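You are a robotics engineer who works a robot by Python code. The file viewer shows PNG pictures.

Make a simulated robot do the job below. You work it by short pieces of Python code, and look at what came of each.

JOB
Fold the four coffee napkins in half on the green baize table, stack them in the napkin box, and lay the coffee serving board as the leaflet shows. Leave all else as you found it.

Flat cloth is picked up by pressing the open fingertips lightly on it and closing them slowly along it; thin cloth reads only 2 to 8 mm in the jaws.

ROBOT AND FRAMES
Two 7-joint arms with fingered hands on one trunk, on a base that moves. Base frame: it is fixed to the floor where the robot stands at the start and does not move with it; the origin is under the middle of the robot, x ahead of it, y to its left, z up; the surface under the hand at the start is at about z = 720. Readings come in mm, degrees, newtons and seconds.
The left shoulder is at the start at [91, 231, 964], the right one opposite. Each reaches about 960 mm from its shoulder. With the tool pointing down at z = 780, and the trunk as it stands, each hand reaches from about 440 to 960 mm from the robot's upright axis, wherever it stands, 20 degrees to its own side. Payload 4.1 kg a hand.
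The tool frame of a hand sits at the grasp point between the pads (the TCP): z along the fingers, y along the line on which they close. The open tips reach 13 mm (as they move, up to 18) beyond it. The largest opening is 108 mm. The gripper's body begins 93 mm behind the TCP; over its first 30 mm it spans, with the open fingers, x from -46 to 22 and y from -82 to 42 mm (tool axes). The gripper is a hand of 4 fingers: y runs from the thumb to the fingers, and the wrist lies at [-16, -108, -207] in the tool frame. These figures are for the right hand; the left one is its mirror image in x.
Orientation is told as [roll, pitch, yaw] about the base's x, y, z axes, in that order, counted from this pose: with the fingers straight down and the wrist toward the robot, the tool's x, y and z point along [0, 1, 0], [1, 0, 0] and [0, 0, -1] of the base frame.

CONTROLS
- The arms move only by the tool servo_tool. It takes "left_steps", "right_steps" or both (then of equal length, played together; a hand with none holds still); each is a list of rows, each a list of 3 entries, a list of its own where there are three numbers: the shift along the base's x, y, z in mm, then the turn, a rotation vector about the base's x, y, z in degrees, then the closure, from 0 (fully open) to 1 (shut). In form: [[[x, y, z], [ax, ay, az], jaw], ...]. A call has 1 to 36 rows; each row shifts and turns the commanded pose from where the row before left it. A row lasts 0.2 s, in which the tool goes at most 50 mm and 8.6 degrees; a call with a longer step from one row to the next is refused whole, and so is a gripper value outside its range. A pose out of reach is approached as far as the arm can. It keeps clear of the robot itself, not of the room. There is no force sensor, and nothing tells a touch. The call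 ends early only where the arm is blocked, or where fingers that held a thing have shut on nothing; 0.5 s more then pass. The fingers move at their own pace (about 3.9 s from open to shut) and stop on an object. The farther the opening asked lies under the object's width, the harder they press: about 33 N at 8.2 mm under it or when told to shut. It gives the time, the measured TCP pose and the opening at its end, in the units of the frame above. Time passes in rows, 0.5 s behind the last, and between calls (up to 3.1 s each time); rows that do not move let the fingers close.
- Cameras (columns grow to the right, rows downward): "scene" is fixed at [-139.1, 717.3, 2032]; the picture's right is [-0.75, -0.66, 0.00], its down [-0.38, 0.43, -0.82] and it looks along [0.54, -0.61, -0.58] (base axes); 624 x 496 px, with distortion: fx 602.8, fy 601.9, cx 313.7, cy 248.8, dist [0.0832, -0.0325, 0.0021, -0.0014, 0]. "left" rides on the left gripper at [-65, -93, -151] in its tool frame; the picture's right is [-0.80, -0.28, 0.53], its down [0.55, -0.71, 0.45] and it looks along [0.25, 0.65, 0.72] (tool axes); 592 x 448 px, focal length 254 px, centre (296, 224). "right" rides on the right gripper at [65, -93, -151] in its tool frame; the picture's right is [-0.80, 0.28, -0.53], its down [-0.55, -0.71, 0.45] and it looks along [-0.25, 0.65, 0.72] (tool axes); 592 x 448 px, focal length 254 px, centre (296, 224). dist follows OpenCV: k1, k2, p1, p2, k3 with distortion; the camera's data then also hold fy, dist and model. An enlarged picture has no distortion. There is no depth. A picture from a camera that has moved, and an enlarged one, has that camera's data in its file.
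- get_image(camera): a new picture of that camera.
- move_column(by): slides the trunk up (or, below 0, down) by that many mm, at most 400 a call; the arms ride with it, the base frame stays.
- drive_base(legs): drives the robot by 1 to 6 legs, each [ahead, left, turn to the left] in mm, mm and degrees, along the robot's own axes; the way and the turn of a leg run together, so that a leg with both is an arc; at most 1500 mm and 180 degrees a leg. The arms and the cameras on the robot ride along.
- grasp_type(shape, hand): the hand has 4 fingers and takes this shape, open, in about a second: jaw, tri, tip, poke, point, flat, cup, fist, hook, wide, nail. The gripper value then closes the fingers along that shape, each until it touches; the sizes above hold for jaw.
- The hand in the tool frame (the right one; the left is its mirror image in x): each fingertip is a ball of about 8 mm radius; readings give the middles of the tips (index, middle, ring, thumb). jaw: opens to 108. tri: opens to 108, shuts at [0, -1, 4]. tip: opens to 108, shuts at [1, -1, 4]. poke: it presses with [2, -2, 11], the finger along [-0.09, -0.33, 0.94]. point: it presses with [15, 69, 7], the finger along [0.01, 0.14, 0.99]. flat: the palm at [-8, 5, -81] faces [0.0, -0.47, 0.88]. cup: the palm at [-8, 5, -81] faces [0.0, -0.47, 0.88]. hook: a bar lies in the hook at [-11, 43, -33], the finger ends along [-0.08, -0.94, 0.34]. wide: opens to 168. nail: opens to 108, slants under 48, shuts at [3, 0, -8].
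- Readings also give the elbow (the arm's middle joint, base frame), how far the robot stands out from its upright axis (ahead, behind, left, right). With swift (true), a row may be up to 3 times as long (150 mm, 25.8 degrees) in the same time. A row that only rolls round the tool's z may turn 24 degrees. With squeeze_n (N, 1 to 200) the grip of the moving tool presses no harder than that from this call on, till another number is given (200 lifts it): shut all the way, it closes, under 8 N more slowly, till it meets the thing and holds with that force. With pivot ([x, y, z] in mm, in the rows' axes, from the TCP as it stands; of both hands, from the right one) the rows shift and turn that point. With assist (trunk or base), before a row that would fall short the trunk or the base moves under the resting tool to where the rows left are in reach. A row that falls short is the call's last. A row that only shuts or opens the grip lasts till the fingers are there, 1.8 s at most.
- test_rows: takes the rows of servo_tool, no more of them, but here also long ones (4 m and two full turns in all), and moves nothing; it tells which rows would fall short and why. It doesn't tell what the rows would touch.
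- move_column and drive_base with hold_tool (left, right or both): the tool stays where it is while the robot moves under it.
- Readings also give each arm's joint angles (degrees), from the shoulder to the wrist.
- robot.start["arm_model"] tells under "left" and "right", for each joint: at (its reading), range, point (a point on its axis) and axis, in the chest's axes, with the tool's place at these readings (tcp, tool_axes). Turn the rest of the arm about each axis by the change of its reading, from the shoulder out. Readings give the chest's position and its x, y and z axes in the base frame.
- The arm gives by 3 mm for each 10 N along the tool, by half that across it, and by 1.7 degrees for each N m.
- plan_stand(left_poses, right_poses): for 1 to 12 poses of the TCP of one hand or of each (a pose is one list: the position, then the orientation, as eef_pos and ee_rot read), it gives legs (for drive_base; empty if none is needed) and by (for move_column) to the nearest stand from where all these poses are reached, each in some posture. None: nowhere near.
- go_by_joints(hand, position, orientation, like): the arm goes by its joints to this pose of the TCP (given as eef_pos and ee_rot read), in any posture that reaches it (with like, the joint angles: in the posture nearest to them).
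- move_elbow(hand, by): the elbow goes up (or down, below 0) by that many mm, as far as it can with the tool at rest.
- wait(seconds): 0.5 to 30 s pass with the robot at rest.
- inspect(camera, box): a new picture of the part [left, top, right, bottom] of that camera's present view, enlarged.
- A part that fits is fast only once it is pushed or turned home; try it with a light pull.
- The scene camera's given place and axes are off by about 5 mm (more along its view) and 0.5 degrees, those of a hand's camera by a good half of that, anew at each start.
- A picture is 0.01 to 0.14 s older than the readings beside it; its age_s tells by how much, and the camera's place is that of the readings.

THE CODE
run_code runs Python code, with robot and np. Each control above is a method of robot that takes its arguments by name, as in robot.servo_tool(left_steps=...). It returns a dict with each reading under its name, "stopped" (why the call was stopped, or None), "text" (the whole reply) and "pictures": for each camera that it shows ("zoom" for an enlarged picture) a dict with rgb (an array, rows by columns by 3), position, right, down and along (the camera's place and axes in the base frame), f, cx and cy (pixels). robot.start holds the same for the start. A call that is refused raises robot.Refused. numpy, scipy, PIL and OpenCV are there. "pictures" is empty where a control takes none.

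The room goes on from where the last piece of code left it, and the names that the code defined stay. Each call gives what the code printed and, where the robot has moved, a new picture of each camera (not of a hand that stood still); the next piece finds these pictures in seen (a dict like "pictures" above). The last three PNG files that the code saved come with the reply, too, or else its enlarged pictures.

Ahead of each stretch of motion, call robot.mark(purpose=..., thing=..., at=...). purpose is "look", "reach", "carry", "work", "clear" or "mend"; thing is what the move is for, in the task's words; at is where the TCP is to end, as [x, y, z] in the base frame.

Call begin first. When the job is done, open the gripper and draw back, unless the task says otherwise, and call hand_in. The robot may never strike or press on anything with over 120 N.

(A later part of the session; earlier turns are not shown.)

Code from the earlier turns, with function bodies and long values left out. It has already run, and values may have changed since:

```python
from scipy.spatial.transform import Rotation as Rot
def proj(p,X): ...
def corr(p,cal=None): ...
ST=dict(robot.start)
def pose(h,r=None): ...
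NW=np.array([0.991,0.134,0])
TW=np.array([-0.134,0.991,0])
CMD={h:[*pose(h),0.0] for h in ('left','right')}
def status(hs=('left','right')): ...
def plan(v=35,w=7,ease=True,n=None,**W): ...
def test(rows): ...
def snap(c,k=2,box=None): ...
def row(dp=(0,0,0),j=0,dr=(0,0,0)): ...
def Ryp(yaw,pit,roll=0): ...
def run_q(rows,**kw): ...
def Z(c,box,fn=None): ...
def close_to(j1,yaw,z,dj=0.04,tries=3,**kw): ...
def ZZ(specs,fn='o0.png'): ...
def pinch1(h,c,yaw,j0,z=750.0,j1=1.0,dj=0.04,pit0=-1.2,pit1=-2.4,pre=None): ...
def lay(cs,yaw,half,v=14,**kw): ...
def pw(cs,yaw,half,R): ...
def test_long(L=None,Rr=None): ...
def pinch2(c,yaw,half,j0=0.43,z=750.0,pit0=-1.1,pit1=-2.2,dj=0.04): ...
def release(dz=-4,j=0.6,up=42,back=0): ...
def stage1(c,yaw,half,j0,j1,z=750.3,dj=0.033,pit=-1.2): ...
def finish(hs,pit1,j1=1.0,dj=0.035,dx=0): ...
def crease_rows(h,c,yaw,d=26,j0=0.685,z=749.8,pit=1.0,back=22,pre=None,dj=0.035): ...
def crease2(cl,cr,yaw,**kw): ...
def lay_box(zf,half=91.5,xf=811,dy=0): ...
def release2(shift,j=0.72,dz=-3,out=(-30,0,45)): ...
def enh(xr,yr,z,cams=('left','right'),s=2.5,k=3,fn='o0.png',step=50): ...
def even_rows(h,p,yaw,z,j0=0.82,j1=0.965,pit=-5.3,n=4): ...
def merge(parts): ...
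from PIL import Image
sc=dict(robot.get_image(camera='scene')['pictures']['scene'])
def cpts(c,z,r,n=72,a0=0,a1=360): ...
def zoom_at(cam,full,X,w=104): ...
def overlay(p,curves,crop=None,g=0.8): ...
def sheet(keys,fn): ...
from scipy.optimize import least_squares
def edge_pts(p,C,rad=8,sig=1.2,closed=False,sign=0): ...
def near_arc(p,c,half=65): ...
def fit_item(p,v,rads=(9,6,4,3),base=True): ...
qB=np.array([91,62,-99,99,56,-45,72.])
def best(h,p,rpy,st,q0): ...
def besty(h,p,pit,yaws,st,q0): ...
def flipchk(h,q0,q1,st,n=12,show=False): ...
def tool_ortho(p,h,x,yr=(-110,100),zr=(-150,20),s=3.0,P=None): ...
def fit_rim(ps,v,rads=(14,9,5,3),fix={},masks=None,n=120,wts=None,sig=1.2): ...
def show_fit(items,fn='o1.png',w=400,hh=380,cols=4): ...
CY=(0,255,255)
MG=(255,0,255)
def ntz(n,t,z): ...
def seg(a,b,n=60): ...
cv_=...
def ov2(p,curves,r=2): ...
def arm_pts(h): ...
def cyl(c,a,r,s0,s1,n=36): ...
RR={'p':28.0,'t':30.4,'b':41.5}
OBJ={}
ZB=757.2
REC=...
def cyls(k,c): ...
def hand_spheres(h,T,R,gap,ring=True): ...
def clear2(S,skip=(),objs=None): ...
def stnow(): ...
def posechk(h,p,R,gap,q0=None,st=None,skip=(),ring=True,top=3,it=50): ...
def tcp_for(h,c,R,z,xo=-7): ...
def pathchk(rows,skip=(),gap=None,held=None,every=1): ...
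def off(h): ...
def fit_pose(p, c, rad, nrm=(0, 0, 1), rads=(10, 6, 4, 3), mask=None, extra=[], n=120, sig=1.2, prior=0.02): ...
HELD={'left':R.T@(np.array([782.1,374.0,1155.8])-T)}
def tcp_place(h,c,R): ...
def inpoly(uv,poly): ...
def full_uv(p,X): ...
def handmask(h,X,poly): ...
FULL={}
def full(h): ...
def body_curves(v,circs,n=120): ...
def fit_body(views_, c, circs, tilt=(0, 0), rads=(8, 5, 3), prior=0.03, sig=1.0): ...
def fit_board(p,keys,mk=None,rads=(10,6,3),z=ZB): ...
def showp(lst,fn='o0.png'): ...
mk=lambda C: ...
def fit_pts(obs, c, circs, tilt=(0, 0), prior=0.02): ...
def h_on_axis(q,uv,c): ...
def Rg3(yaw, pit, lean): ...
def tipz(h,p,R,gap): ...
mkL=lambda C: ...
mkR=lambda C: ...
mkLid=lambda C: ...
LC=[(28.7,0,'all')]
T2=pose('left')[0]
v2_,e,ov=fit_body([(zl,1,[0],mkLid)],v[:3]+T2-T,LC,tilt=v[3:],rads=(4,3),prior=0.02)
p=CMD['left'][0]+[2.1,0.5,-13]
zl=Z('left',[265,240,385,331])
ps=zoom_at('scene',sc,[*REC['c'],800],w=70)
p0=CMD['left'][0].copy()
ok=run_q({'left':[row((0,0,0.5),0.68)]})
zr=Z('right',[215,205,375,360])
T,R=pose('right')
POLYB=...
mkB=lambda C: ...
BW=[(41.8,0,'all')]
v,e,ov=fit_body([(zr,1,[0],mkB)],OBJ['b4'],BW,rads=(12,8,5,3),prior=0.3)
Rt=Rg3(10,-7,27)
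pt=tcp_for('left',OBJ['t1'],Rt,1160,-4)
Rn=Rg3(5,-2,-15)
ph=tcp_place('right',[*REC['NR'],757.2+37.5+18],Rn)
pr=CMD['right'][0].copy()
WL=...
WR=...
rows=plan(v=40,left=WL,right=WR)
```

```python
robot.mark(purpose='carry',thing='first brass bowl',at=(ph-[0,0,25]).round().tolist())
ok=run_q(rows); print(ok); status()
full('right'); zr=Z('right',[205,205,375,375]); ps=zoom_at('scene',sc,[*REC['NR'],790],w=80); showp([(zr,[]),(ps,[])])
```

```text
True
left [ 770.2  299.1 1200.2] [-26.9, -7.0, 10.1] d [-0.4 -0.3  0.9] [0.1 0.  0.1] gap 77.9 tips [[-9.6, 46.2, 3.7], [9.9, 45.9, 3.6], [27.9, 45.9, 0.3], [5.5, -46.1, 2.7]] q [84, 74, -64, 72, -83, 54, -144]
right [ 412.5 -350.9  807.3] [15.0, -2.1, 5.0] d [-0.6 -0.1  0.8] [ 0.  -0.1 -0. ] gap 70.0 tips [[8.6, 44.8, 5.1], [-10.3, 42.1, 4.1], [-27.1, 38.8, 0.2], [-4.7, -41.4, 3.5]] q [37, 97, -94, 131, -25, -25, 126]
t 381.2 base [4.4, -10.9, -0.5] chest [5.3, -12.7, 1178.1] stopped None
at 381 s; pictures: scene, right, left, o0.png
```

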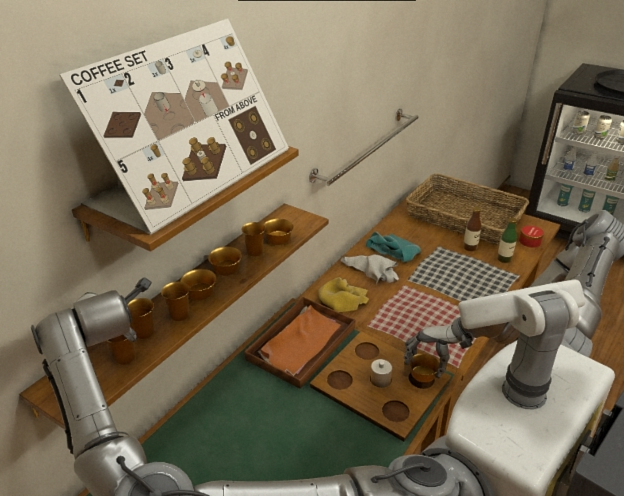

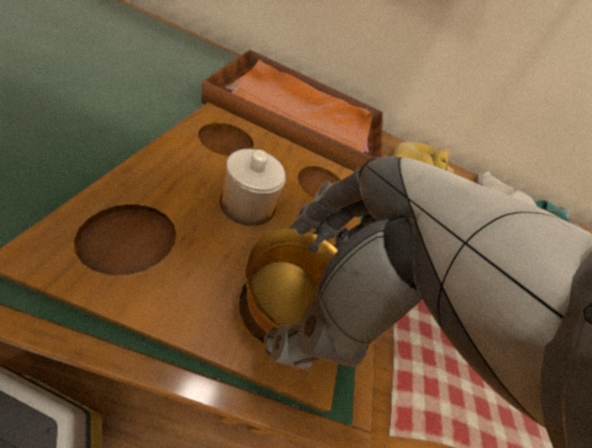

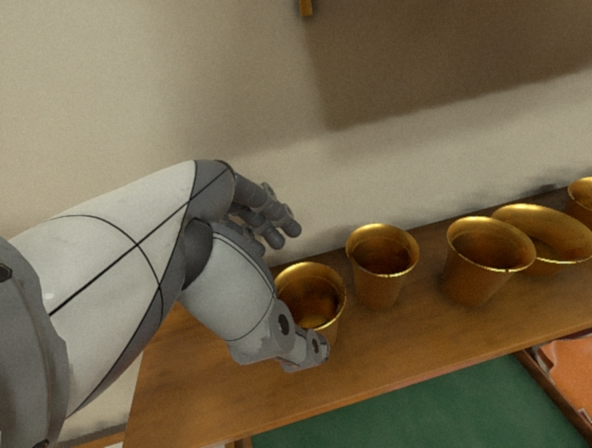

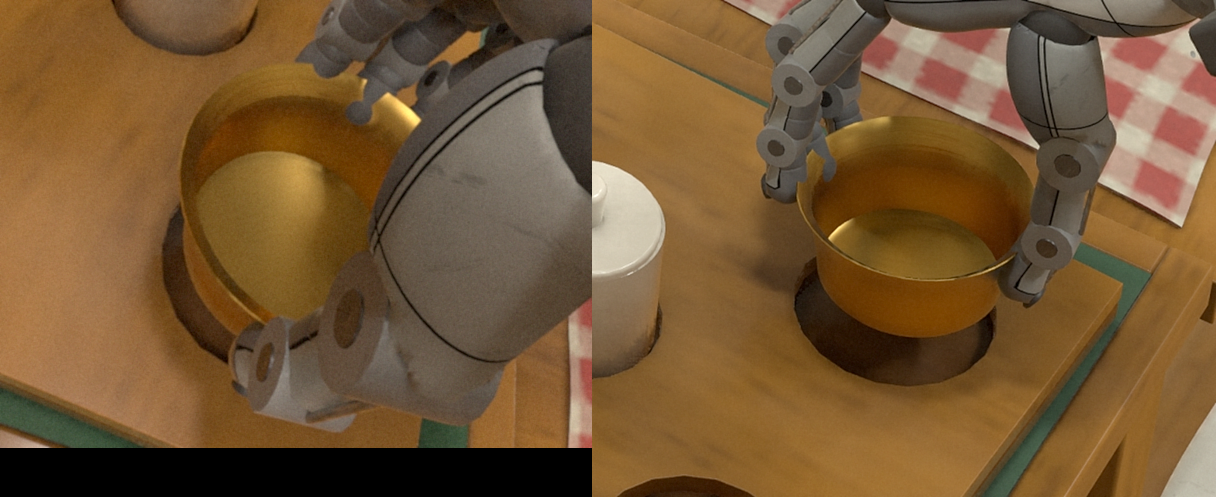

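```python
def shifted(p,d):
    q=dict(p); q['position']=np.array(p['position'],float)-np.r_[d[:2],0]; return q
DS=np.array([1.36,-1.36])
BW=[(41.8,0,'all'),(31.5,-36.5,'near')]
def align(h,keys,circs,mk,c0=None,box=None,use_scene=True,bmask=None,hi=[0],si=[0],rads=(12,8,5,3),tilt=(0,0),smask=None,prior=0.05):
    full(h); T,R=pose(h); c0=T+R@HELD[h] if c0 is None else c0
    zh=Z(h,box or ([205,215,375,344] if h=='right' else [217,215,387,344])); m=snap(h,3)
    far=lambda C:np.linalg.norm(proj(FULL[h],C)-proj(FULL[h],c0)[0],axis=1)>62
    d,e,_=fit_board(m,keys,lambda C:mk(C)&far(C)&(True if bmask is None else bmask(C))); 
    ps=zoom_at('scene',sc,c0-[0,0,15],w=80); zs_=shifted(zh,d); ps_=shifted(ps,DS)
    V=[(zs_,1,hi,lambda C:mk(C+np.r_[d,0]))]+([(ps_,0.6,si,smask)] if use_scene else [])
    v,e2,ov=fit_body(V,c0-np.r_[d,0],circs,rads=rads,prior=prior,tilt=tilt)
    foot=body_curves(v,circs)[1][:-1].mean(0)
    print('board off',d.round(2),e,'body',v.round(1),e2,'foot',foot.round(1),'in tool',(R.T@(v[:3]+np.r_[d,0]-T)).round(1))
    Cs=body_curves(v,circs)
    showp([(zs_,ov[0][1]+[(Cs[1][::3],MG)]),(ps_,[(Cs[0][::2],CY),(Cs[1][::3],MG)])])
    return v,foot,d
v,foot,d=align('right',['NL','FL'],BW,mkB); print(REC['NR']-foot[:2])
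```

```text
board off [ 0.15 -0.04] 0.26 body [ 412.5 -357.2  813.6    3.1   -2.3] 0.102 foot [ 410.5 -355.7  777.2] in tool [-4.5 -0.2 -7.8]
[2.917028   0.93660274]
at 381 s; pictures: o0.png
```

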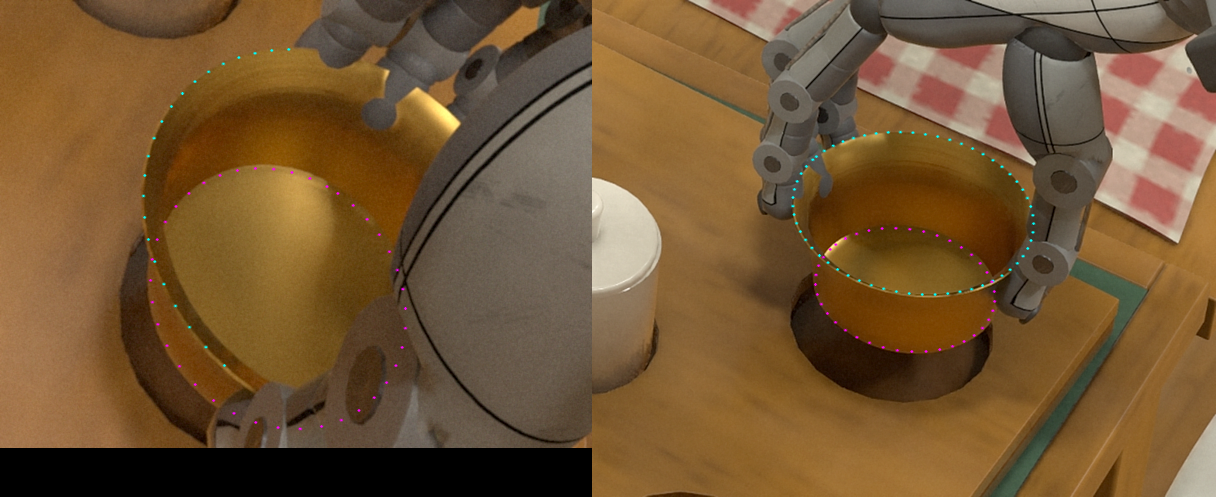

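```python
def place_rows(h,v,d,xy,z,lead=14,level=1.0,vz=6):
    T,R=pose(h); Rk=Rot.from_rotvec(np.radians([-v[4],v[3],0])*-level).as_matrix()
    c=v[:3]+np.r_[d,0]; Tn=np.r_[np.array(xy)+d,z]+Rk@(T-c); p=CMD[h][0]+Tn-T; Rn=Rk@CMD[h][1]
    return plan(v=vz,**{h:[(p+[0,0,lead],Rn,None,7),(p,Rn)]}),p
rows,p=place_rows('right',v,d,REC['NR'],787.0); print(p,len(rows['right']))
ok=run_q(rows); status(['right'])
v,foot,d=align('right',['NL','FL'],BW,mkB,c0=np.r_[REC['NR'],787.5],rads=(8,5,3))
```

```text
[ 414.34006056 -348.64009839  779.59880216] 6
right [ 413.8 -348.5  780.7] [12.8, -5.0, 5.1] d [-0.5  0.1  1.1] [ 0.4 -0.  -0. ] gap 68.7 tips [[8.6, 44.8, 5.1], [-8.9, 42.2, 3.3], [-27.1, 38.8, 0.2], [-4.7, -41.4, 3.5]] q [32, 93, -92, 128, -32, -30, 128]
t 382.9 base [4.4, -10.9, -0.5] chest [5.2, -12.6, 1178.2] stopped None
board off [0.09 0.16] 0.33 body [ 413.6 -354.3  787.1    0.3    0.5] 0.111 foot [ 413.4 -354.6  750.6] in tool [-4.  -0.  -7.5]
at 383 s; pictures: scene, right, o0.png
```

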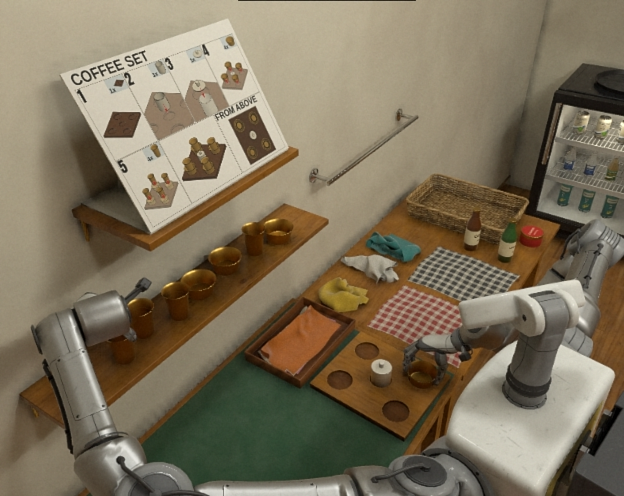

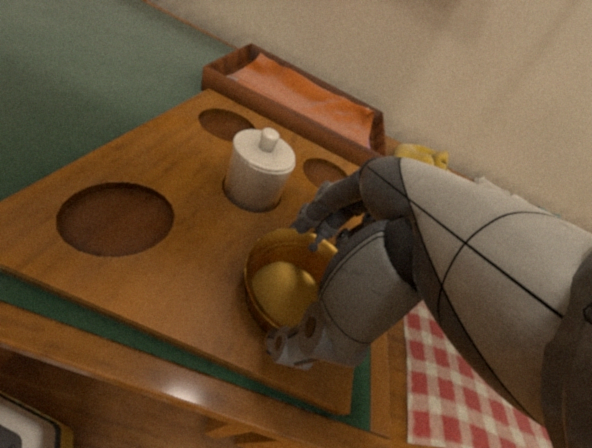

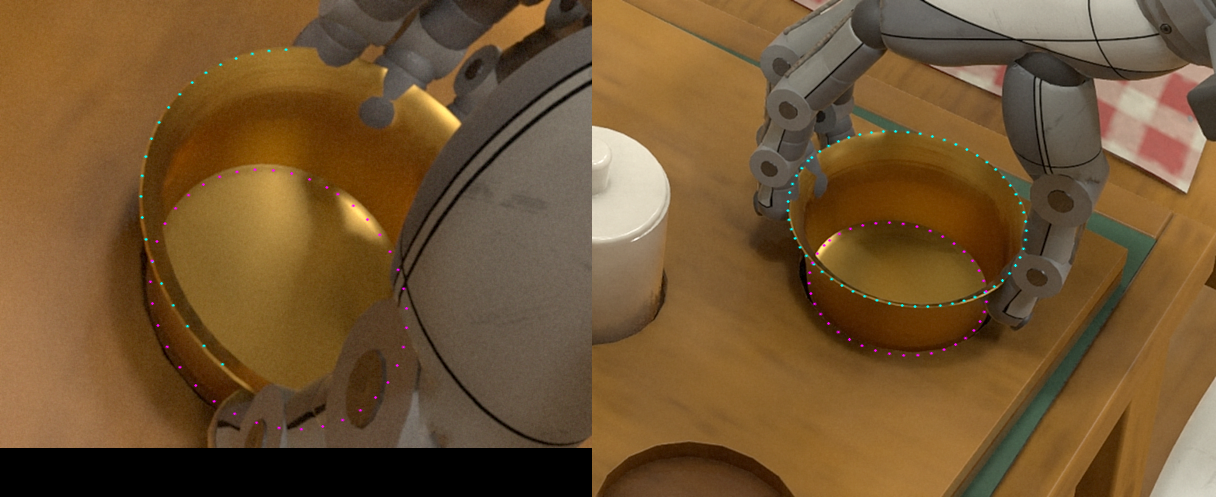

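```python
OBJ['bNR']=np.r_[REC['NR'],787.3]
qn=np.array(ST['right_joint angles'])
for ln in (-15,-24):
    for yaw in (10,25,40,55,70):
        R=Rg3(yaw,-4,ln); p=tcp_for('right',REC['NL'],R,778,-7); q,m,o=posechk('right',p,R,97,qn,skip=('board','table')); print(ln,yaw,m,posechk('right',p+[0,0,45],R,97,q)[1],q.round(0),o[:2])
Rb=Rg3(7.5,-2,-22); pb=tcp_for('right',OBJ['b3'],Rb,1127.5,-7); print(tipz('right',pb,Rb,70))
p0=CMD['right'][0].copy(); CMD['right'][2]=0.1
rows=plan(v=40,right=[(p0+[0,0,32],None,0.1,14),((500,-345,925),Rg3(6,-3,-17)),((655,-275,1125),Rg3(7.5,-4,-22)),((740,-250,1168),Rg3(7.5,-4,-22)),(pb+[0,0,30],Rb,0.1,22)])
CMD['right'][2]=1.0; pathchk(rows,gap=97); test(rows)
```

```text
-15 10 5 -1 [ 35.  75. -93. 139. -15. -50. 108.] [('lid', 18, 28), ('pot', 20, 28)]
-15 25 8 2 [ 41.  79. -97. 135. -14. -33. 101.] [('lid', 28, 28), ('pot', 29, 28)]
-15 40 13 7 [  51.   80. -105.  130.  -13.  -17.   93.] [('lid', 40, 29), ('pot', 41, 29)]
-15 55 22 18 [  62.   78. -114.  122.  -27.    1.  103.] [('bNR', 46, 33), ('lid', 50, 29)]
-15 70 30 27 [  58.   76. -103.  113.  -44.   20.  112.] [('bNR', 36, 32), ('lid', 52, 34)]
-24 10 9 2 [ 29.  78. -87. 135. -20. -35. 116.] [('lid', 13, 28), ('pot', 14, 28)]
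-24 25 14 8 [ 37.  80. -93. 129. -18. -18. 110.] [('lid', 22, 28), ('pot', 23, 28)]
-24 40 21 15 [  49.   80. -102.  123.  -22.   -2.  108.] [('lid', 30, 29), ('pot', 31, 29)]
-24 55 29 25 [  53.   77. -101.  115.  -33.   15.  113.] [('lid', 38, 30), ('pot', 39, 30)]
-24 70 36 32 [ 53.  73. -96. 107. -40.  32. 112.] [('bNR', 34, 33), ('lid', 39, 34)]
[np.float64(1135.0), np.float64(1127.9), np.float64(1124.8), np.float64(1128.4)]
right 21 rows, margin 7 [('bNR', (5, 1, 31)), ('board', (10, 0, 31)), ('b3', (12, 18, 24)), ('table', (26, 0, 31)), ('lid', (27, 1, 10))]
21 rows: every row is in reach
at 383 s; pictures: scene
```

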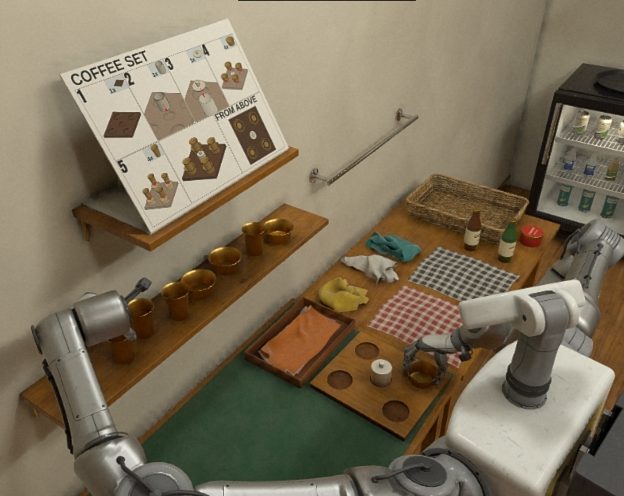

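```python
robot.mark(purpose='clear',thing='first brass bowl',at=(p0+[0,0,32]).round().tolist())
ok=run_q({'right':[row(j=0.1)]}); CMD['right'][2]=0.1; print(ok,ST['right_finger_gap'])
robot.mark(purpose='reach',thing='second brass bowl',at=pb.round().tolist())
ok=run_q(rows); print(ok); status(['right'])
def refine(h,keys,mk,k=4):
    full(h); m=snap(h,k); shw=[]; out={}
    for kk in keys:
        c=OBJ[kk]; w,e=fit_rim([m],[c[0],c[1],c[2],RR[kk[0]]],fix={2:c[2],3:RR[kk[0]]},rads=(14,8,5,3),masks=[None]); 
        w2,e2,ov=fit_body([(m,1,[0],mk)],w[:3],[(RR[kk[0]],0,'all')],rads=(5,3),prior=3)
        print(kk,c.round(1),'->',w[:3].round(1),e,'free z',w2[:3].round(1),e2); out[kk]=w[:3]; shw.append((m,[(cpts(w,w[2],w[3],60),CY)]))
    show_fit(shw,cols=len(keys),w=520,hh=460); return out,m
o,m=refine('right',['b3','t4','b2'],mkR)
```

```text
True 97.2
True
right [ 838.5 -235.2 1163.6] [22.2, -2.2, 7.6] d [-0.5 -0.1 -0.2] [ 0.2 -0.2  0.1] gap 97.2 tips [[8.5, 55.8, 4.3], [-10.2, 56.1, 4.6], [-27.2, 56.5, -0.5], [-7.6, -56.3, 2.1]] q [99, 57, -84, 70, 108, -50, 32]
t 389.2 base [4.4, -10.9, -0.5] chest [7.2, -11.8, 1177.5] stopped None
b3 [ 839.9 -240.  1139. ] -> [ 839.7 -240.7 1139. ] [0.08] free z [ 839.6 -240.8 1139.3] 0.047
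t4 [ 841.3 -153.  1176.3] -> [ 841.4 -153.2 1176.3] [0.11] free z [ 840.8 -153.7 1177.3] 0.058
b2 [ 845.6  -53.8 1138.8] -> [ 845.8  -55.5 1138.8] [0.14] free z [ 845.5  -56.1 1139.5] 0.056
at 389 s; pictures: scene, right, o1.png
```

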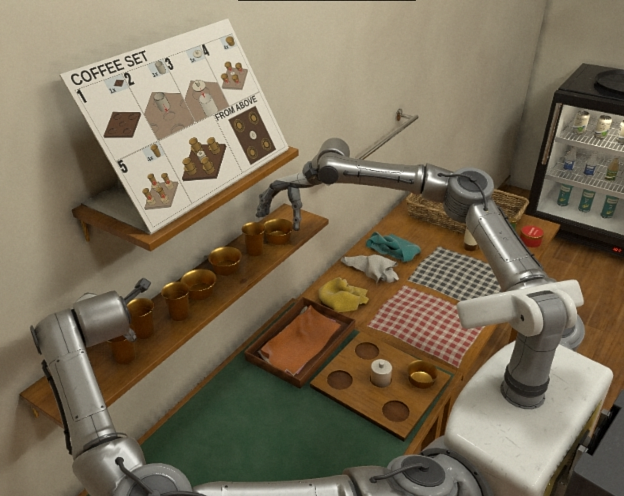

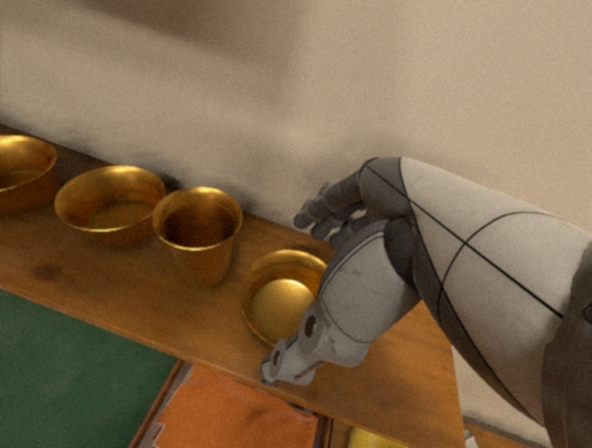

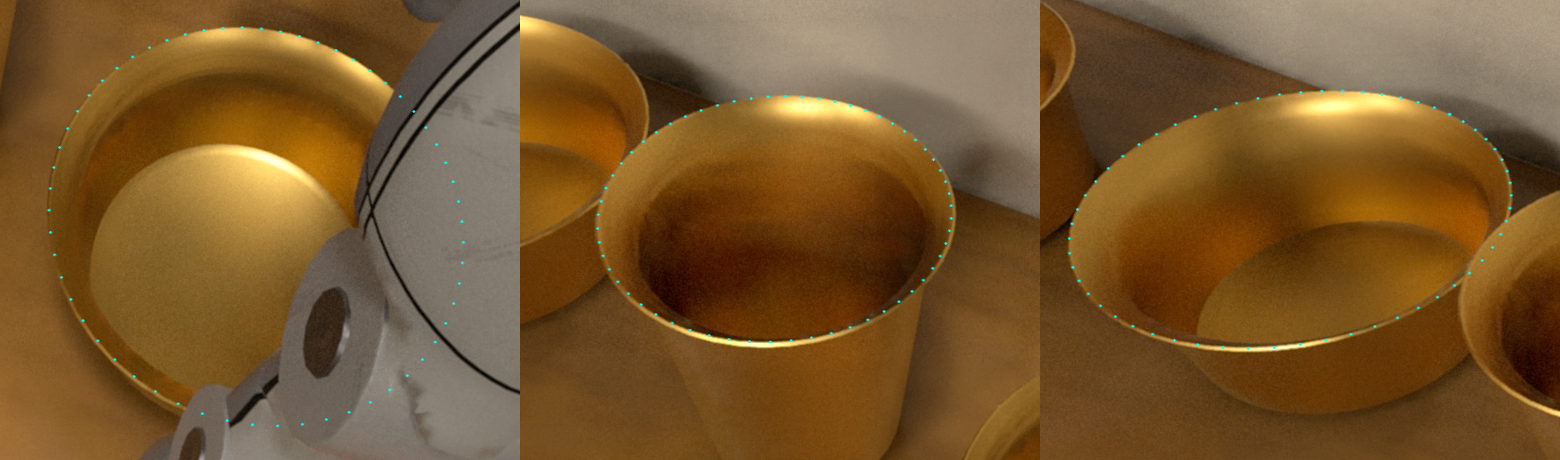

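```python
OBJ['b3']=np.array([839.7,-240.7,1139.]); OBJ['b2']=np.array([845.7,-55.3,1139.]); OBJ['t4']=np.array([841.2,-153.3,1176.4])
def grip(h,k,R,z,xo,sq=11,v=11,j=None):
    p=tcp_for(h,OBJ[k],R,z,xo)-off(h); rows=plan(v=v,**{h:[(p,R,j)]}); rows[h]+=[row(j=1.0)]
    ok=run_q(rows,squeeze_n=sq); T,Rr=pose(h); HELD[h]=Rr.T@(OBJ[k]-T); status([h]); return ok
ok=grip('right','b3',Rb,1127.5,-7)
pr=CMD['right'][0].copy(); OBJ.pop('b3')
Rn=Rg3(27,-4,-21); ph=tcp_place('right',[*REC['NL'],757.2+37.5+18],Rn)
rows=plan(v=40,right=[(pr+[-1,0,13],None,None,8),(pr-NW*90+[0,0,20],None,None,25),((660,-255,1115),None),((540,-205,945),Rg3(20,-4,-21)),(ph+[22,10,42],Rn),(ph,Rn,None,18)])
pathchk(rows,gap=70)
if ok and 60<ST['right_finger_gap']<80 and test(rows):
    robot.mark(purpose='carry',thing='second brass bowl',at=(ph-[0,0,25]).round().tolist())
    ok=run_q(rows); print(ok); status(['right'])
```

```text
right [ 837.8 -236.1 1134.9] [22.2, -2.2, 7.6] d [-1.6 -0.4  0.8] [ 0.2 -0.2  0.1] gap 68.3 tips [[8.1, 45.7, 3.5], [-9.2, 43.0, 4.0], [-26.9, 39.0, 0.6], [-3.9, -41.7, 1.4]] q [97, 58, -86, 72, 107, -46, 33]
t 393.2 base [4.4, -10.9, -0.5] chest [7.2, -11.8, 1177.6] stopped None
right 22 rows, margin 3 [('shelf', (21, 0, 24)), ('lid', (35, 21, 27)), ('pot', (36, 21, 27)), ('board', (36, 21, 24)), ('t4', (37, 3, 10))]
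22 rows: every row is in reach
True
right [ 398.3 -211.4  808.9] [21.0, -4.1, 27.0] d [-0.9 -0.5  0.4] [ 0.  -0.1  0. ] gap 68.3 tips [[8.1, 45.7, 3.5], [-9.2, 43.0, 4.0], [-26.4, 38.2, -0.4], [-3.9, -41.7, 1.4]] q [35, 83, -87, 137, -5, -24, 94]
t 398.9 base [4.4, -10.9, -0.5] chest [5.6, -12.4, 1177.4] stopped None
at 399 s; pictures: scene, right
```

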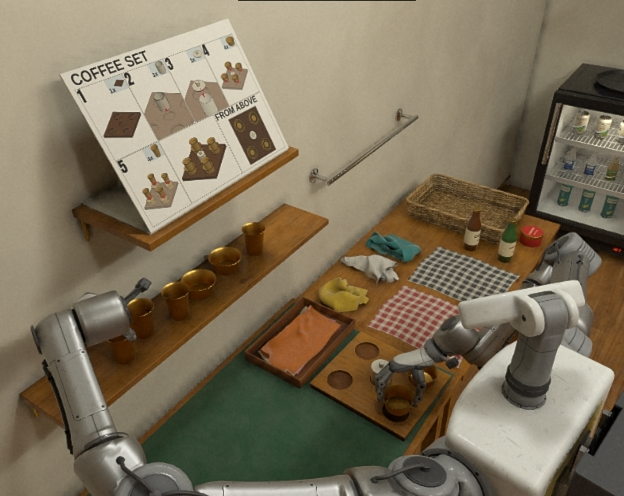

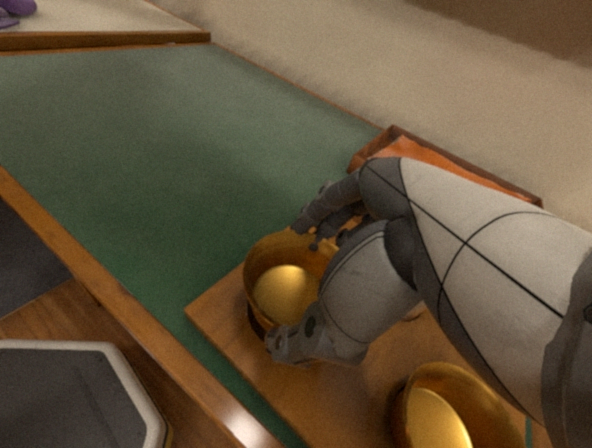

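```python
def align2(h,circs,mk,d,c0=None,box=None,hi=[0],si=[0],rads=(12,8,5,3),tilt=(0,0),smask=None,prior=0.05,ws=0.6,extra=[]):
    full(h); T,R=pose(h); c0=T+R@HELD[h] if c0 is None else c0; d=np.array(d,float)
    zh=Z(h,box or ([205,215,375,344] if h=='right' else [217,215,387,344]))
    ps=zoom_at('scene',sc,c0-[0,0,15],w=80); zs_=shifted(zh,d); ps_=shifted(ps,DS)
    V=[(zs_,1,hi,lambda C:mk(C+np.r_[d,0]))]+([(ps_,ws,si,smask)] if ws else [])
    v,e2,ov=fit_body(V,c0-np.r_[d,0],circs,rads=rads,prior=prior,tilt=tilt)
    Cs=body_curves(v,circs); foot=Cs[1][:-1].mean(0)
    print('body',v.round(1),e2,'foot',foot.round(1),'in tool',(R.T@(v[:3]+np.r_[d,0]-T)).round(1))
    showp([(zs_,ov[0][1]+[(Cs[1][::3],MG)]+extra),(ps_,[(Cs[0][::2],CY),(Cs[1][::3],MG)]+extra)])
    return v,foot,d
YL=(255,255,0)
v,foot,d=align2('right',BW,mkB,(0.1,0.1),extra=[(cpts(REC['NL'],ZB,35.85,50),YL)]); print(REC['NL']-foot[:2])
```

```text
body [ 400.8 -216.7  813.4    2.3   -0.1] 0.126 foot [ 399.4 -216.6  777. ] in tool [-3.8  0.3 -6.3]
[3.01763816 2.04231281]
at 399 s; pictures: o0.png
```

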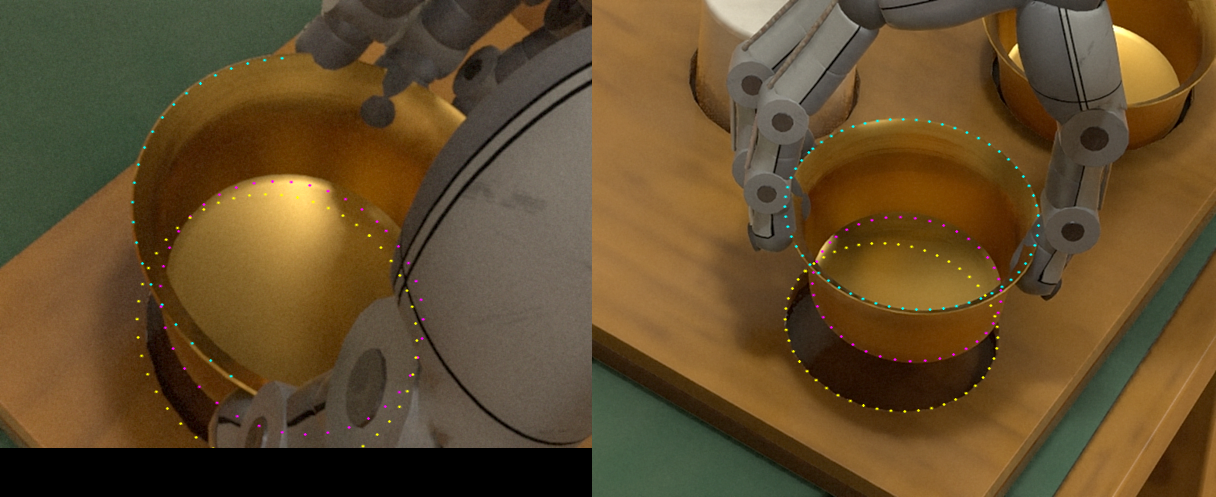

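```python
def fit_off(p,obs,d0=(0,0)):
    q=corr(p)
    def f(w):
        out=[]
        for C,pts in obs:
            U=proj(q,C+np.r_[w,0]); s=np.linalg.norm(C.mean(0)-q['position'])/q['f']
            for u in pts:
                k=np.linalg.norm(U[:-1]-u,axis=1).argmin(); t=U[k+1]-U[k-1 if k else -2]; t/=np.linalg.norm(t); out.append(((u[0]-U[k,0])*t[1]-(u[1]-U[k,1])*t[0])*s)
        return np.array(out)
    r=least_squares(f,d0); return r.x,abs(r.fun).max()
zh=Z('right',[205,215,375,344]); print(fit_off(zh,[(cpts(REC['NL'],ZB,35.85,361),[(148,310),(147,342),(157,378),(176,410),(200,437)])]))
m=snap('right',3); w,e=fit_rim([m],[*REC['NR'],787.3,41.8],fix={2:787.3,3:41.8},rads=(14,8,5,3),masks=[lambda E:E[:,0]<1400]); print(w[:2]-REC['NR'],e)
pN=zoom_at('scene',sc,[*REC['NR'],780],w=80); w2,e=fit_rim([shifted(pN,DS)],[*REC['NR'],787.3,41.8],fix={2:787.3,3:41.8},rads=(5,3)); print('scene NR',w2[:2]-REC['NR'],e)
show_fit([(m,[(cpts(w,w[2],w[3],60),CY)])],cols=1,w=700,hh=600)
```

```text
(array([ 1.12473853, -2.38117589]), np.float64(0.20130265078995968))
[ 1.11516133 -1.46814451] [0.06]
scene NR [-0.27214245  0.63170091] [0.28]
at 399 s; pictures: o1.png
```

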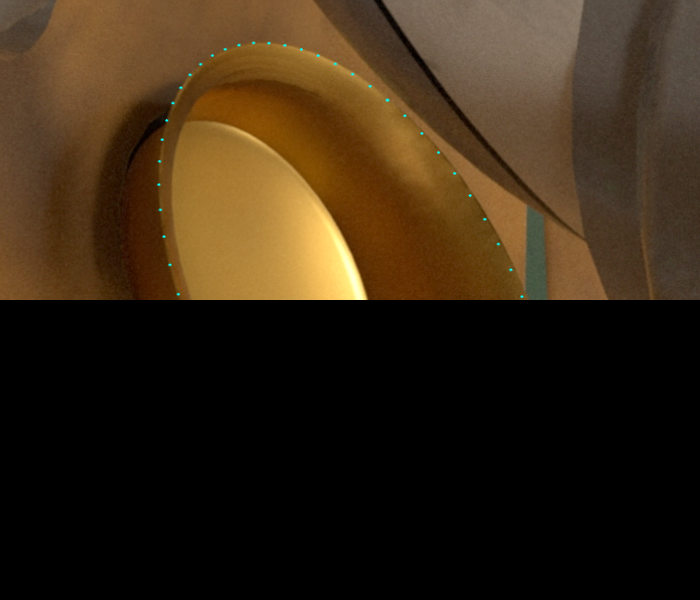

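```python
v,foot,d=align2('right',BW,mkB,(1.25,-2.2),si=[0,1],extra=[(cpts(REC['NL'],ZB,35.85,50),YL)]); print(REC['NL']-foot[:2])
rows,p=place_rows('right',v,d,REC['NL'],787.0,level=0.8); print(p-CMD['right'][0],len(rows['right']))
if np.linalg.norm(REC['NL']-foot[:2])<6 and abs(v[2]-813)<2.5:
    ok=run_q(rows); status(['right'])
    v,foot,d=align2('right',BW,mkB,(1.25,-2.2),c0=np.r_[REC['NL']+d,787.5],rads=(8,5,3),extra=[(cpts(REC['NL'],ZB,35.85,50),YL)])
```

```text
body [ 399.2 -214.8  815.5    1.5   -0.5] 0.092 foot [ 398.3 -214.5  779. ] in tool [-3.2 -0.2 -8.4]
[ 4.1311992  -0.09408035]
[  3.33905057   0.19355053 -28.61356716] 6
at 399 s; pictures: o0.png
```

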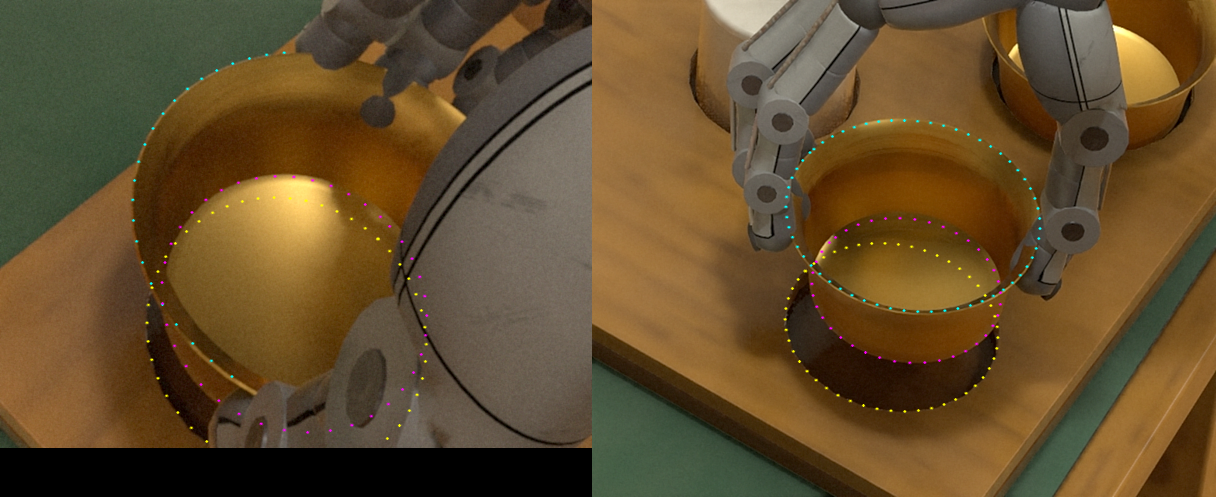

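```python
v[2]=814.8; v[0]+=0.4; v[1]-=0.4
rows,p=place_rows('right',v,d,REC['NL'],787.0,level=0.8)
ok=run_q(rows); status(['right'])
v,foot,d=align2('right',BW,mkB,(1.25,-2.2),c0=np.r_[REC['NL']+d,787.5],rads=(8,5,3),extra=[(cpts(REC['NL'],ZB,35.85,50),YL)])
```

```text
right [ 400.7 -210.6  781.7] [20.2, -4.9, 27.0] d [-1.5 -0.3  1.1] [ 0.1  0.  -0.1] gap 68.0 tips [[8.1, 45.7, 3.5], [-9.2, 43.0, 4.0], [-26.4, 38.2, -0.4], [-3.9, -41.7, 1.4]] q [31, 80, -85, 133, -9, -24, 94]
t 400.6 base [4.4, -10.9, -0.5] chest [5.5, -12.4, 1177.4] stopped None
body [ 401.5 -214.3  788.2    0.9    0.2] 0.059 foot [ 400.9 -214.4  751.7] in tool [-3.5 -0.3 -8.3]
at 401 s; pictures: scene, right, o0.png
```

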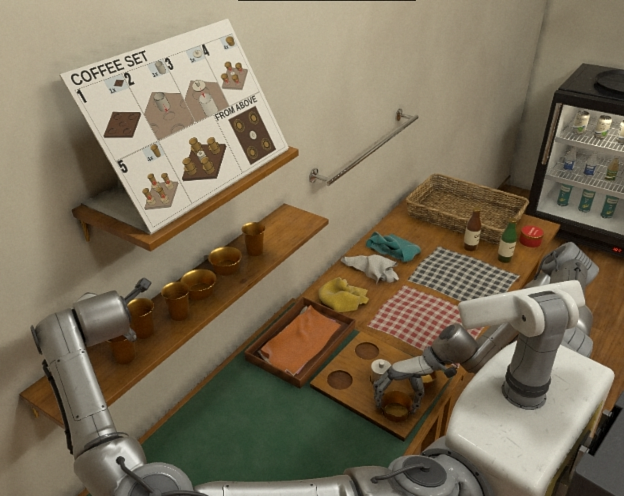

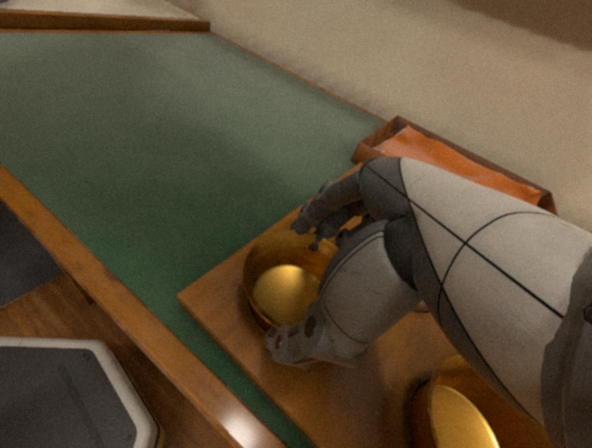

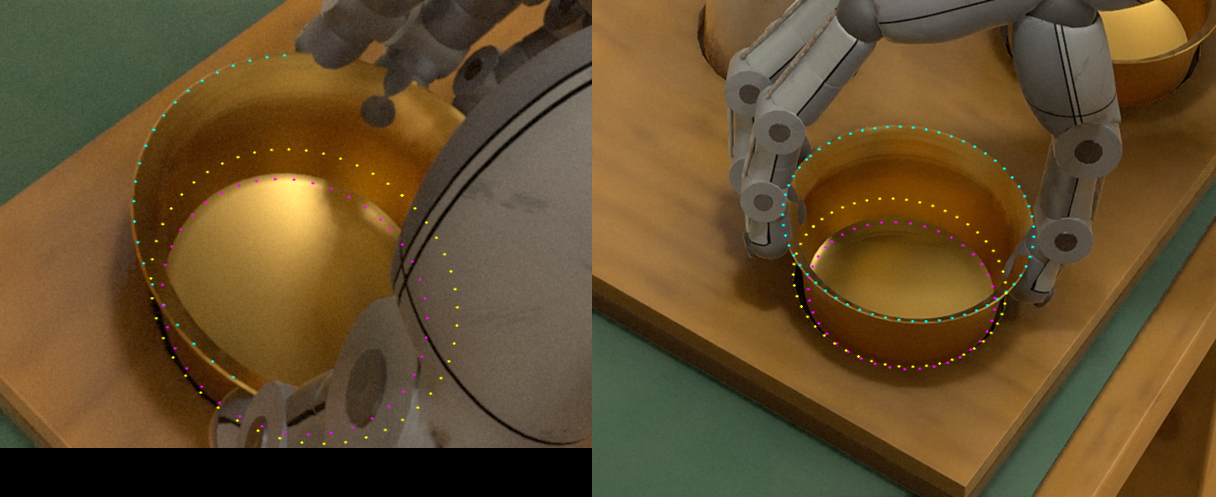

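```python
OBJ['bNL']=np.r_[REC['NL'],787.3]
Rb=Rg3(7.7,-3,-23); Rh=Rg3(7.7,-10,-23); pb=tcp_for('right',OBJ['b2'],Rb,1127,-7); print(pb,tipz('right',pb,Rb,70)); ph=pb+[0,0,21]-NW*3; print(tipz('right',ph,Rh,91))
print(posechk('right',pb,Rb,91,qB,skip=('b2',)),posechk('right',ph,Rh,91,qB))
p0=CMD['right'][0].copy()+[0,0,-0.6]; sv=[CMD['right'][0].copy(),CMD['right'][2]]; CMD['right'][0]=p0; CMD['right'][2]=0.12
rows=plan(v=40,right=[(p0+[0,0,32],None,0.12,14),((470,-185,885),Rg3(24,-5,-21)),((580,-130,1030),Rg3(14,-8,-23)),((665,-85,1135),Rh,0.15),((755,-62,1158),Rh,0.155),(ph,Rh,0.155,18)])
pathchk(rows); CMD['right'][0],CMD['right'][2]=sv; test(rows)
```

```text
[ 844.713247    -50.50839688 1133.40834285] [np.float64(1135.5), np.float64(1128.1), np.float64(1124.7), np.float64(1127.2)]
[np.float64(1163.5), np.float64(1156.2), np.float64(1152.9), np.float64(1140.6)]
(array([ 97.30127935,  40.09172144, -81.56180003,  69.81912904,
        89.72178317, -46.56561527,  53.82742747]), 63, [('wall', 7, 24), ('shelf', 16, 24), ('t4', 20, 34)]) (array([ 97.30114732,  44.01917154, -82.91574998,  77.62765459,
        79.76391091, -40.94413861,  62.26076248]), 64, [('b2', 6, 31), ('wall', 10, 24), ('upper', 30, 0)])
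right 22 rows, margin 5 [('bNL', (4, 1, 31)), ('b2', (6, 21, 31)), ('wall', (9, 21, 24)), ('board', (10, 0, 31)), ('t4', (24, 16, 28))]
22 rows: every row is in reach
at 401 s; pictures: scene
```

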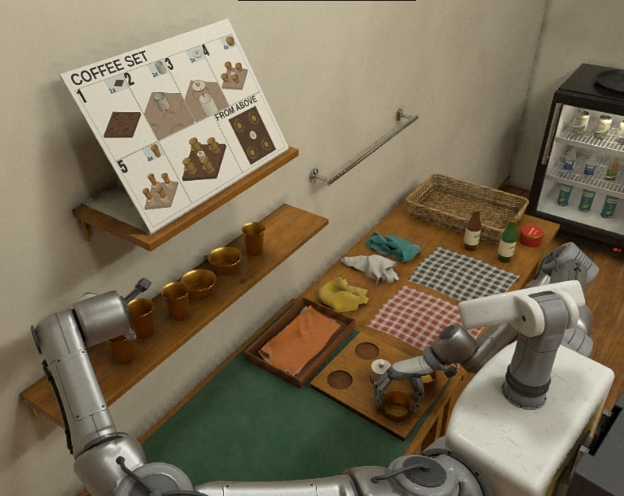

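```python
robot.mark(purpose='clear',thing='second brass bowl',at=(p0+[0,0,32]).round().tolist())
ok=run_q({'right':[row((0,0,-0.6),1.0),row(j=0.12)]}); CMD['right'][2]=0.12; print(ok,ST['right_finger_gap'])
robot.mark(purpose='reach',thing='third brass bowl',at=pb.round().tolist())
ok=run_q(rows); print(ok); status(['right'])
o,m=refine('right',['b2','b1','t3'],mkR)
Image.fromarray(ov2(m,cv_[:2])[500:1500,400:1700]).save('o0.png')
```

```text
True 94.2
True
right [ 840.7  -51.  1155. ] [23.0, -10.0, 7.7] d [-1.  -0.1  0.6] [ 0. -0. -0.] gap 90.8 tips [[8.8, 53.2, 3.5], [-9.7, 54.0, 4.1], [-26.9, 55.1, -0.4], [-6.3, -53.2, 2.6]] q [99, 46, -85, 80, 80, -40, 64]
t 407.8 base [4.4, -10.9, -0.5] chest [7.3, -11.1, 1177.3] stopped None
b2 [ 845.7  -55.3 1139. ] -> [ 845.3  -55.6 1139. ] [0.12] free z [ 846.1  -55.2 1138.1] 0.035
b1 [ 821.4   52.  1138.8] -> [ 821.4   49.3 1138.8] [0.07] free z [ 821.3   49.3 1138.7] 0.053
t3 [ 790.6  137.5 1176.2] -> [ 790.1  134.2 1176.2] [0.04] free z [ 790.4  134.7 1175.8] 0.053
at 408 s; pictures: scene, right, o1.png, o0.png
```

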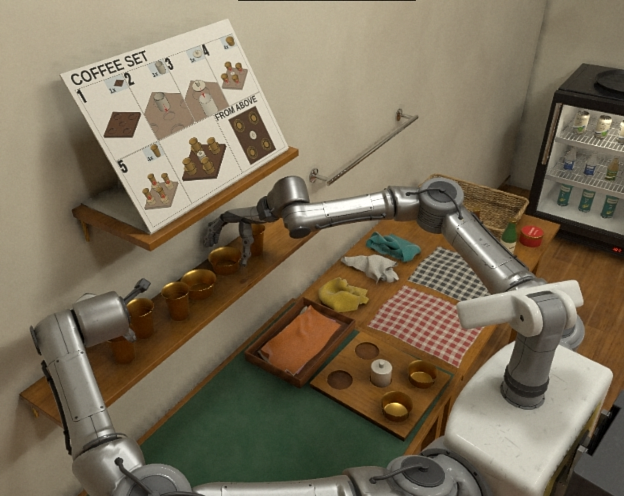

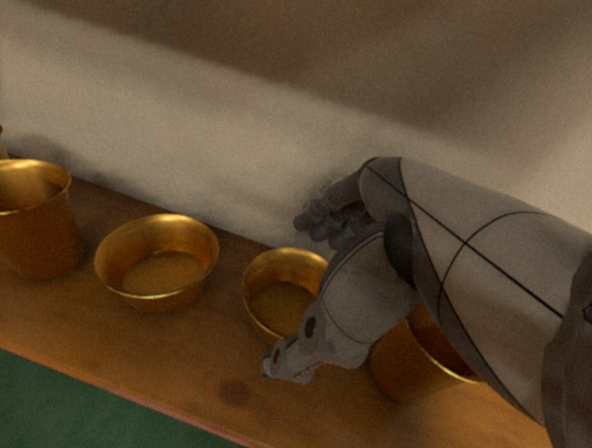

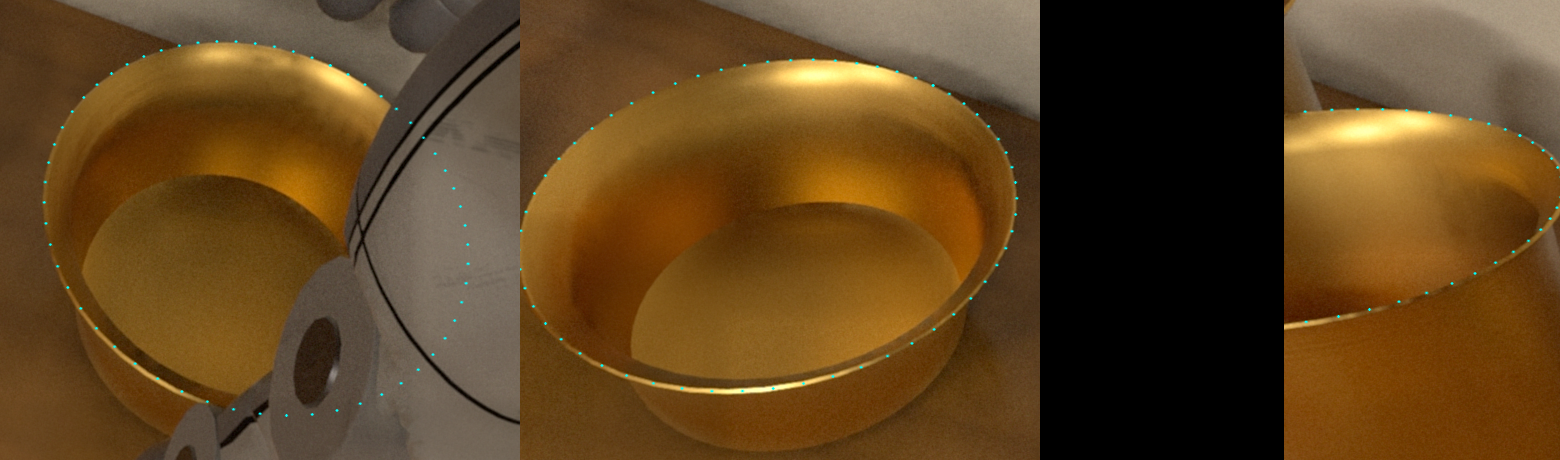

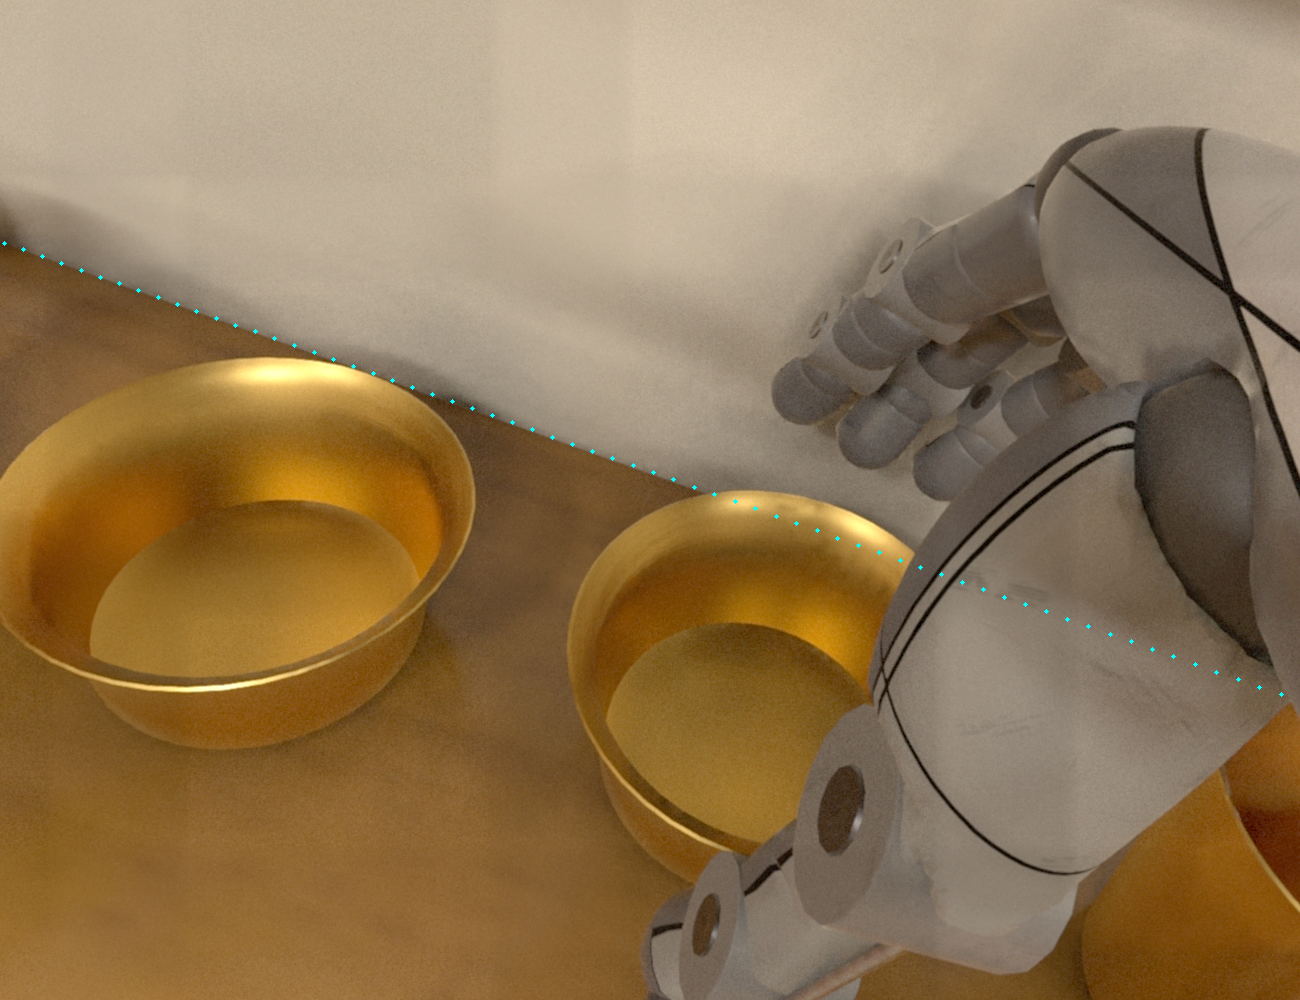

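```python
OBJ['b2']=np.array([845.5,-55.5,1139.]); OBJ['b1']=np.array([821.4,49.6,1139.]); OBJ['t3']=np.array([790.3,134.8,1176.3])
def grip2(h,k,R,z,xo,via=None,sq=11,v=9,j=None):
    p=tcp_for(h,OBJ[k],R,z,xo)-off(h); rows=plan(v=v,w=3,**{h:([(p+via[0],via[1],j)] if via else [])+[(p,R,j)]}); pathchk(rows,skip=(k,)); rows[h]+=[row(j=1.0)]
    ok=run_q(rows,squeeze_n=sq); T,Rr=pose(h); HELD[h]=Rr.T@(OBJ[k]-T); status([h]); return ok
robot.mark(purpose='reach',thing='third brass bowl',at=pb.round().tolist())
ok=grip2('right','b2',Rb,1127,-7,via=(np.array([0,0,14.]),Rg3(7.7,-8,-23)))
pr=CMD['right'][0].copy(); OBJ.pop('b2')
Rn=Rg3(15,-5,-22); ph=tcp_place('right',[*REC['FR'],757.2+37.5+18],Rn)
rows=plan(v=40,right=[(pr+[-2,0,11],None,None,8),(pr-NW*70+TW*4+[0,0,15],None,None,22),(pr-NW*150+TW*3+[0,0,12],None,None,30),((640,-150,1070),None),((600,-300,890),Rn),(ph+[0,4,26],Rn),(ph,Rn,None,18)])
pathchk(rows,gap=70)
if ok and 60<ST['right_finger_gap']<80 and test(rows):
    robot.mark(purpose='carry',thing='third brass bowl',at=(ph-[0,0,25]).round().tolist())
    ok=run_q(rows); print(ok); status(['right'])
```

```text
right 5 rows, margin 62 [('wall', (6, 1, 24)), ('shelf', (16, 4, 24)), ('t4', (19, 4, 34)), ('upper', (31, 0, 0)), ('leaf', (49, 0, 0))]
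right [ 844.4  -51.  1133.2] [22.9, -3.1, 7.8] d [-1.2 -0.4  0.4] [-0.1 -0.1  0.1] gap 68.7 tips [[9.8, 43.9, 3.9], [-9.8, 42.9, 4.3], [-27.0, 37.7, 0.0], [-3.9, -42.1, 3.5]] q [99, 42, -84, 72, 90, -46, 56]
t 410.7 base [4.4, -10.9, -0.5] chest [7.5, -11.0, 1177.3] stopped None
right 21 rows, margin 17 [('wall', (13, 0, 26)), ('t4', (19, 3, 29)), ('shelf', (20, 0, 24)), ('upper', (23, 2, 0)), ('board', (34, 20, 31))]
21 rows: every row is in reach
True
right [ 590.1 -336.   807.6] [22.0, -4.9, 14.6] d [-1.3  0.3  0.8] [-0.   0.1 -0.4] gap 68.0 tips [[8.9, 43.2, 3.7], [-8.2, 40.8, 4.0], [-26.6, 36.9, -0.1], [-3.8, -42.1, 3.2]] q [49, 81, -86, 111, 33, -8, 75]
t 416.1 base [4.4, -10.9, -0.5] chest [6.2, -12.6, 1176.6] stopped None
at 416 s; pictures: scene, right
```

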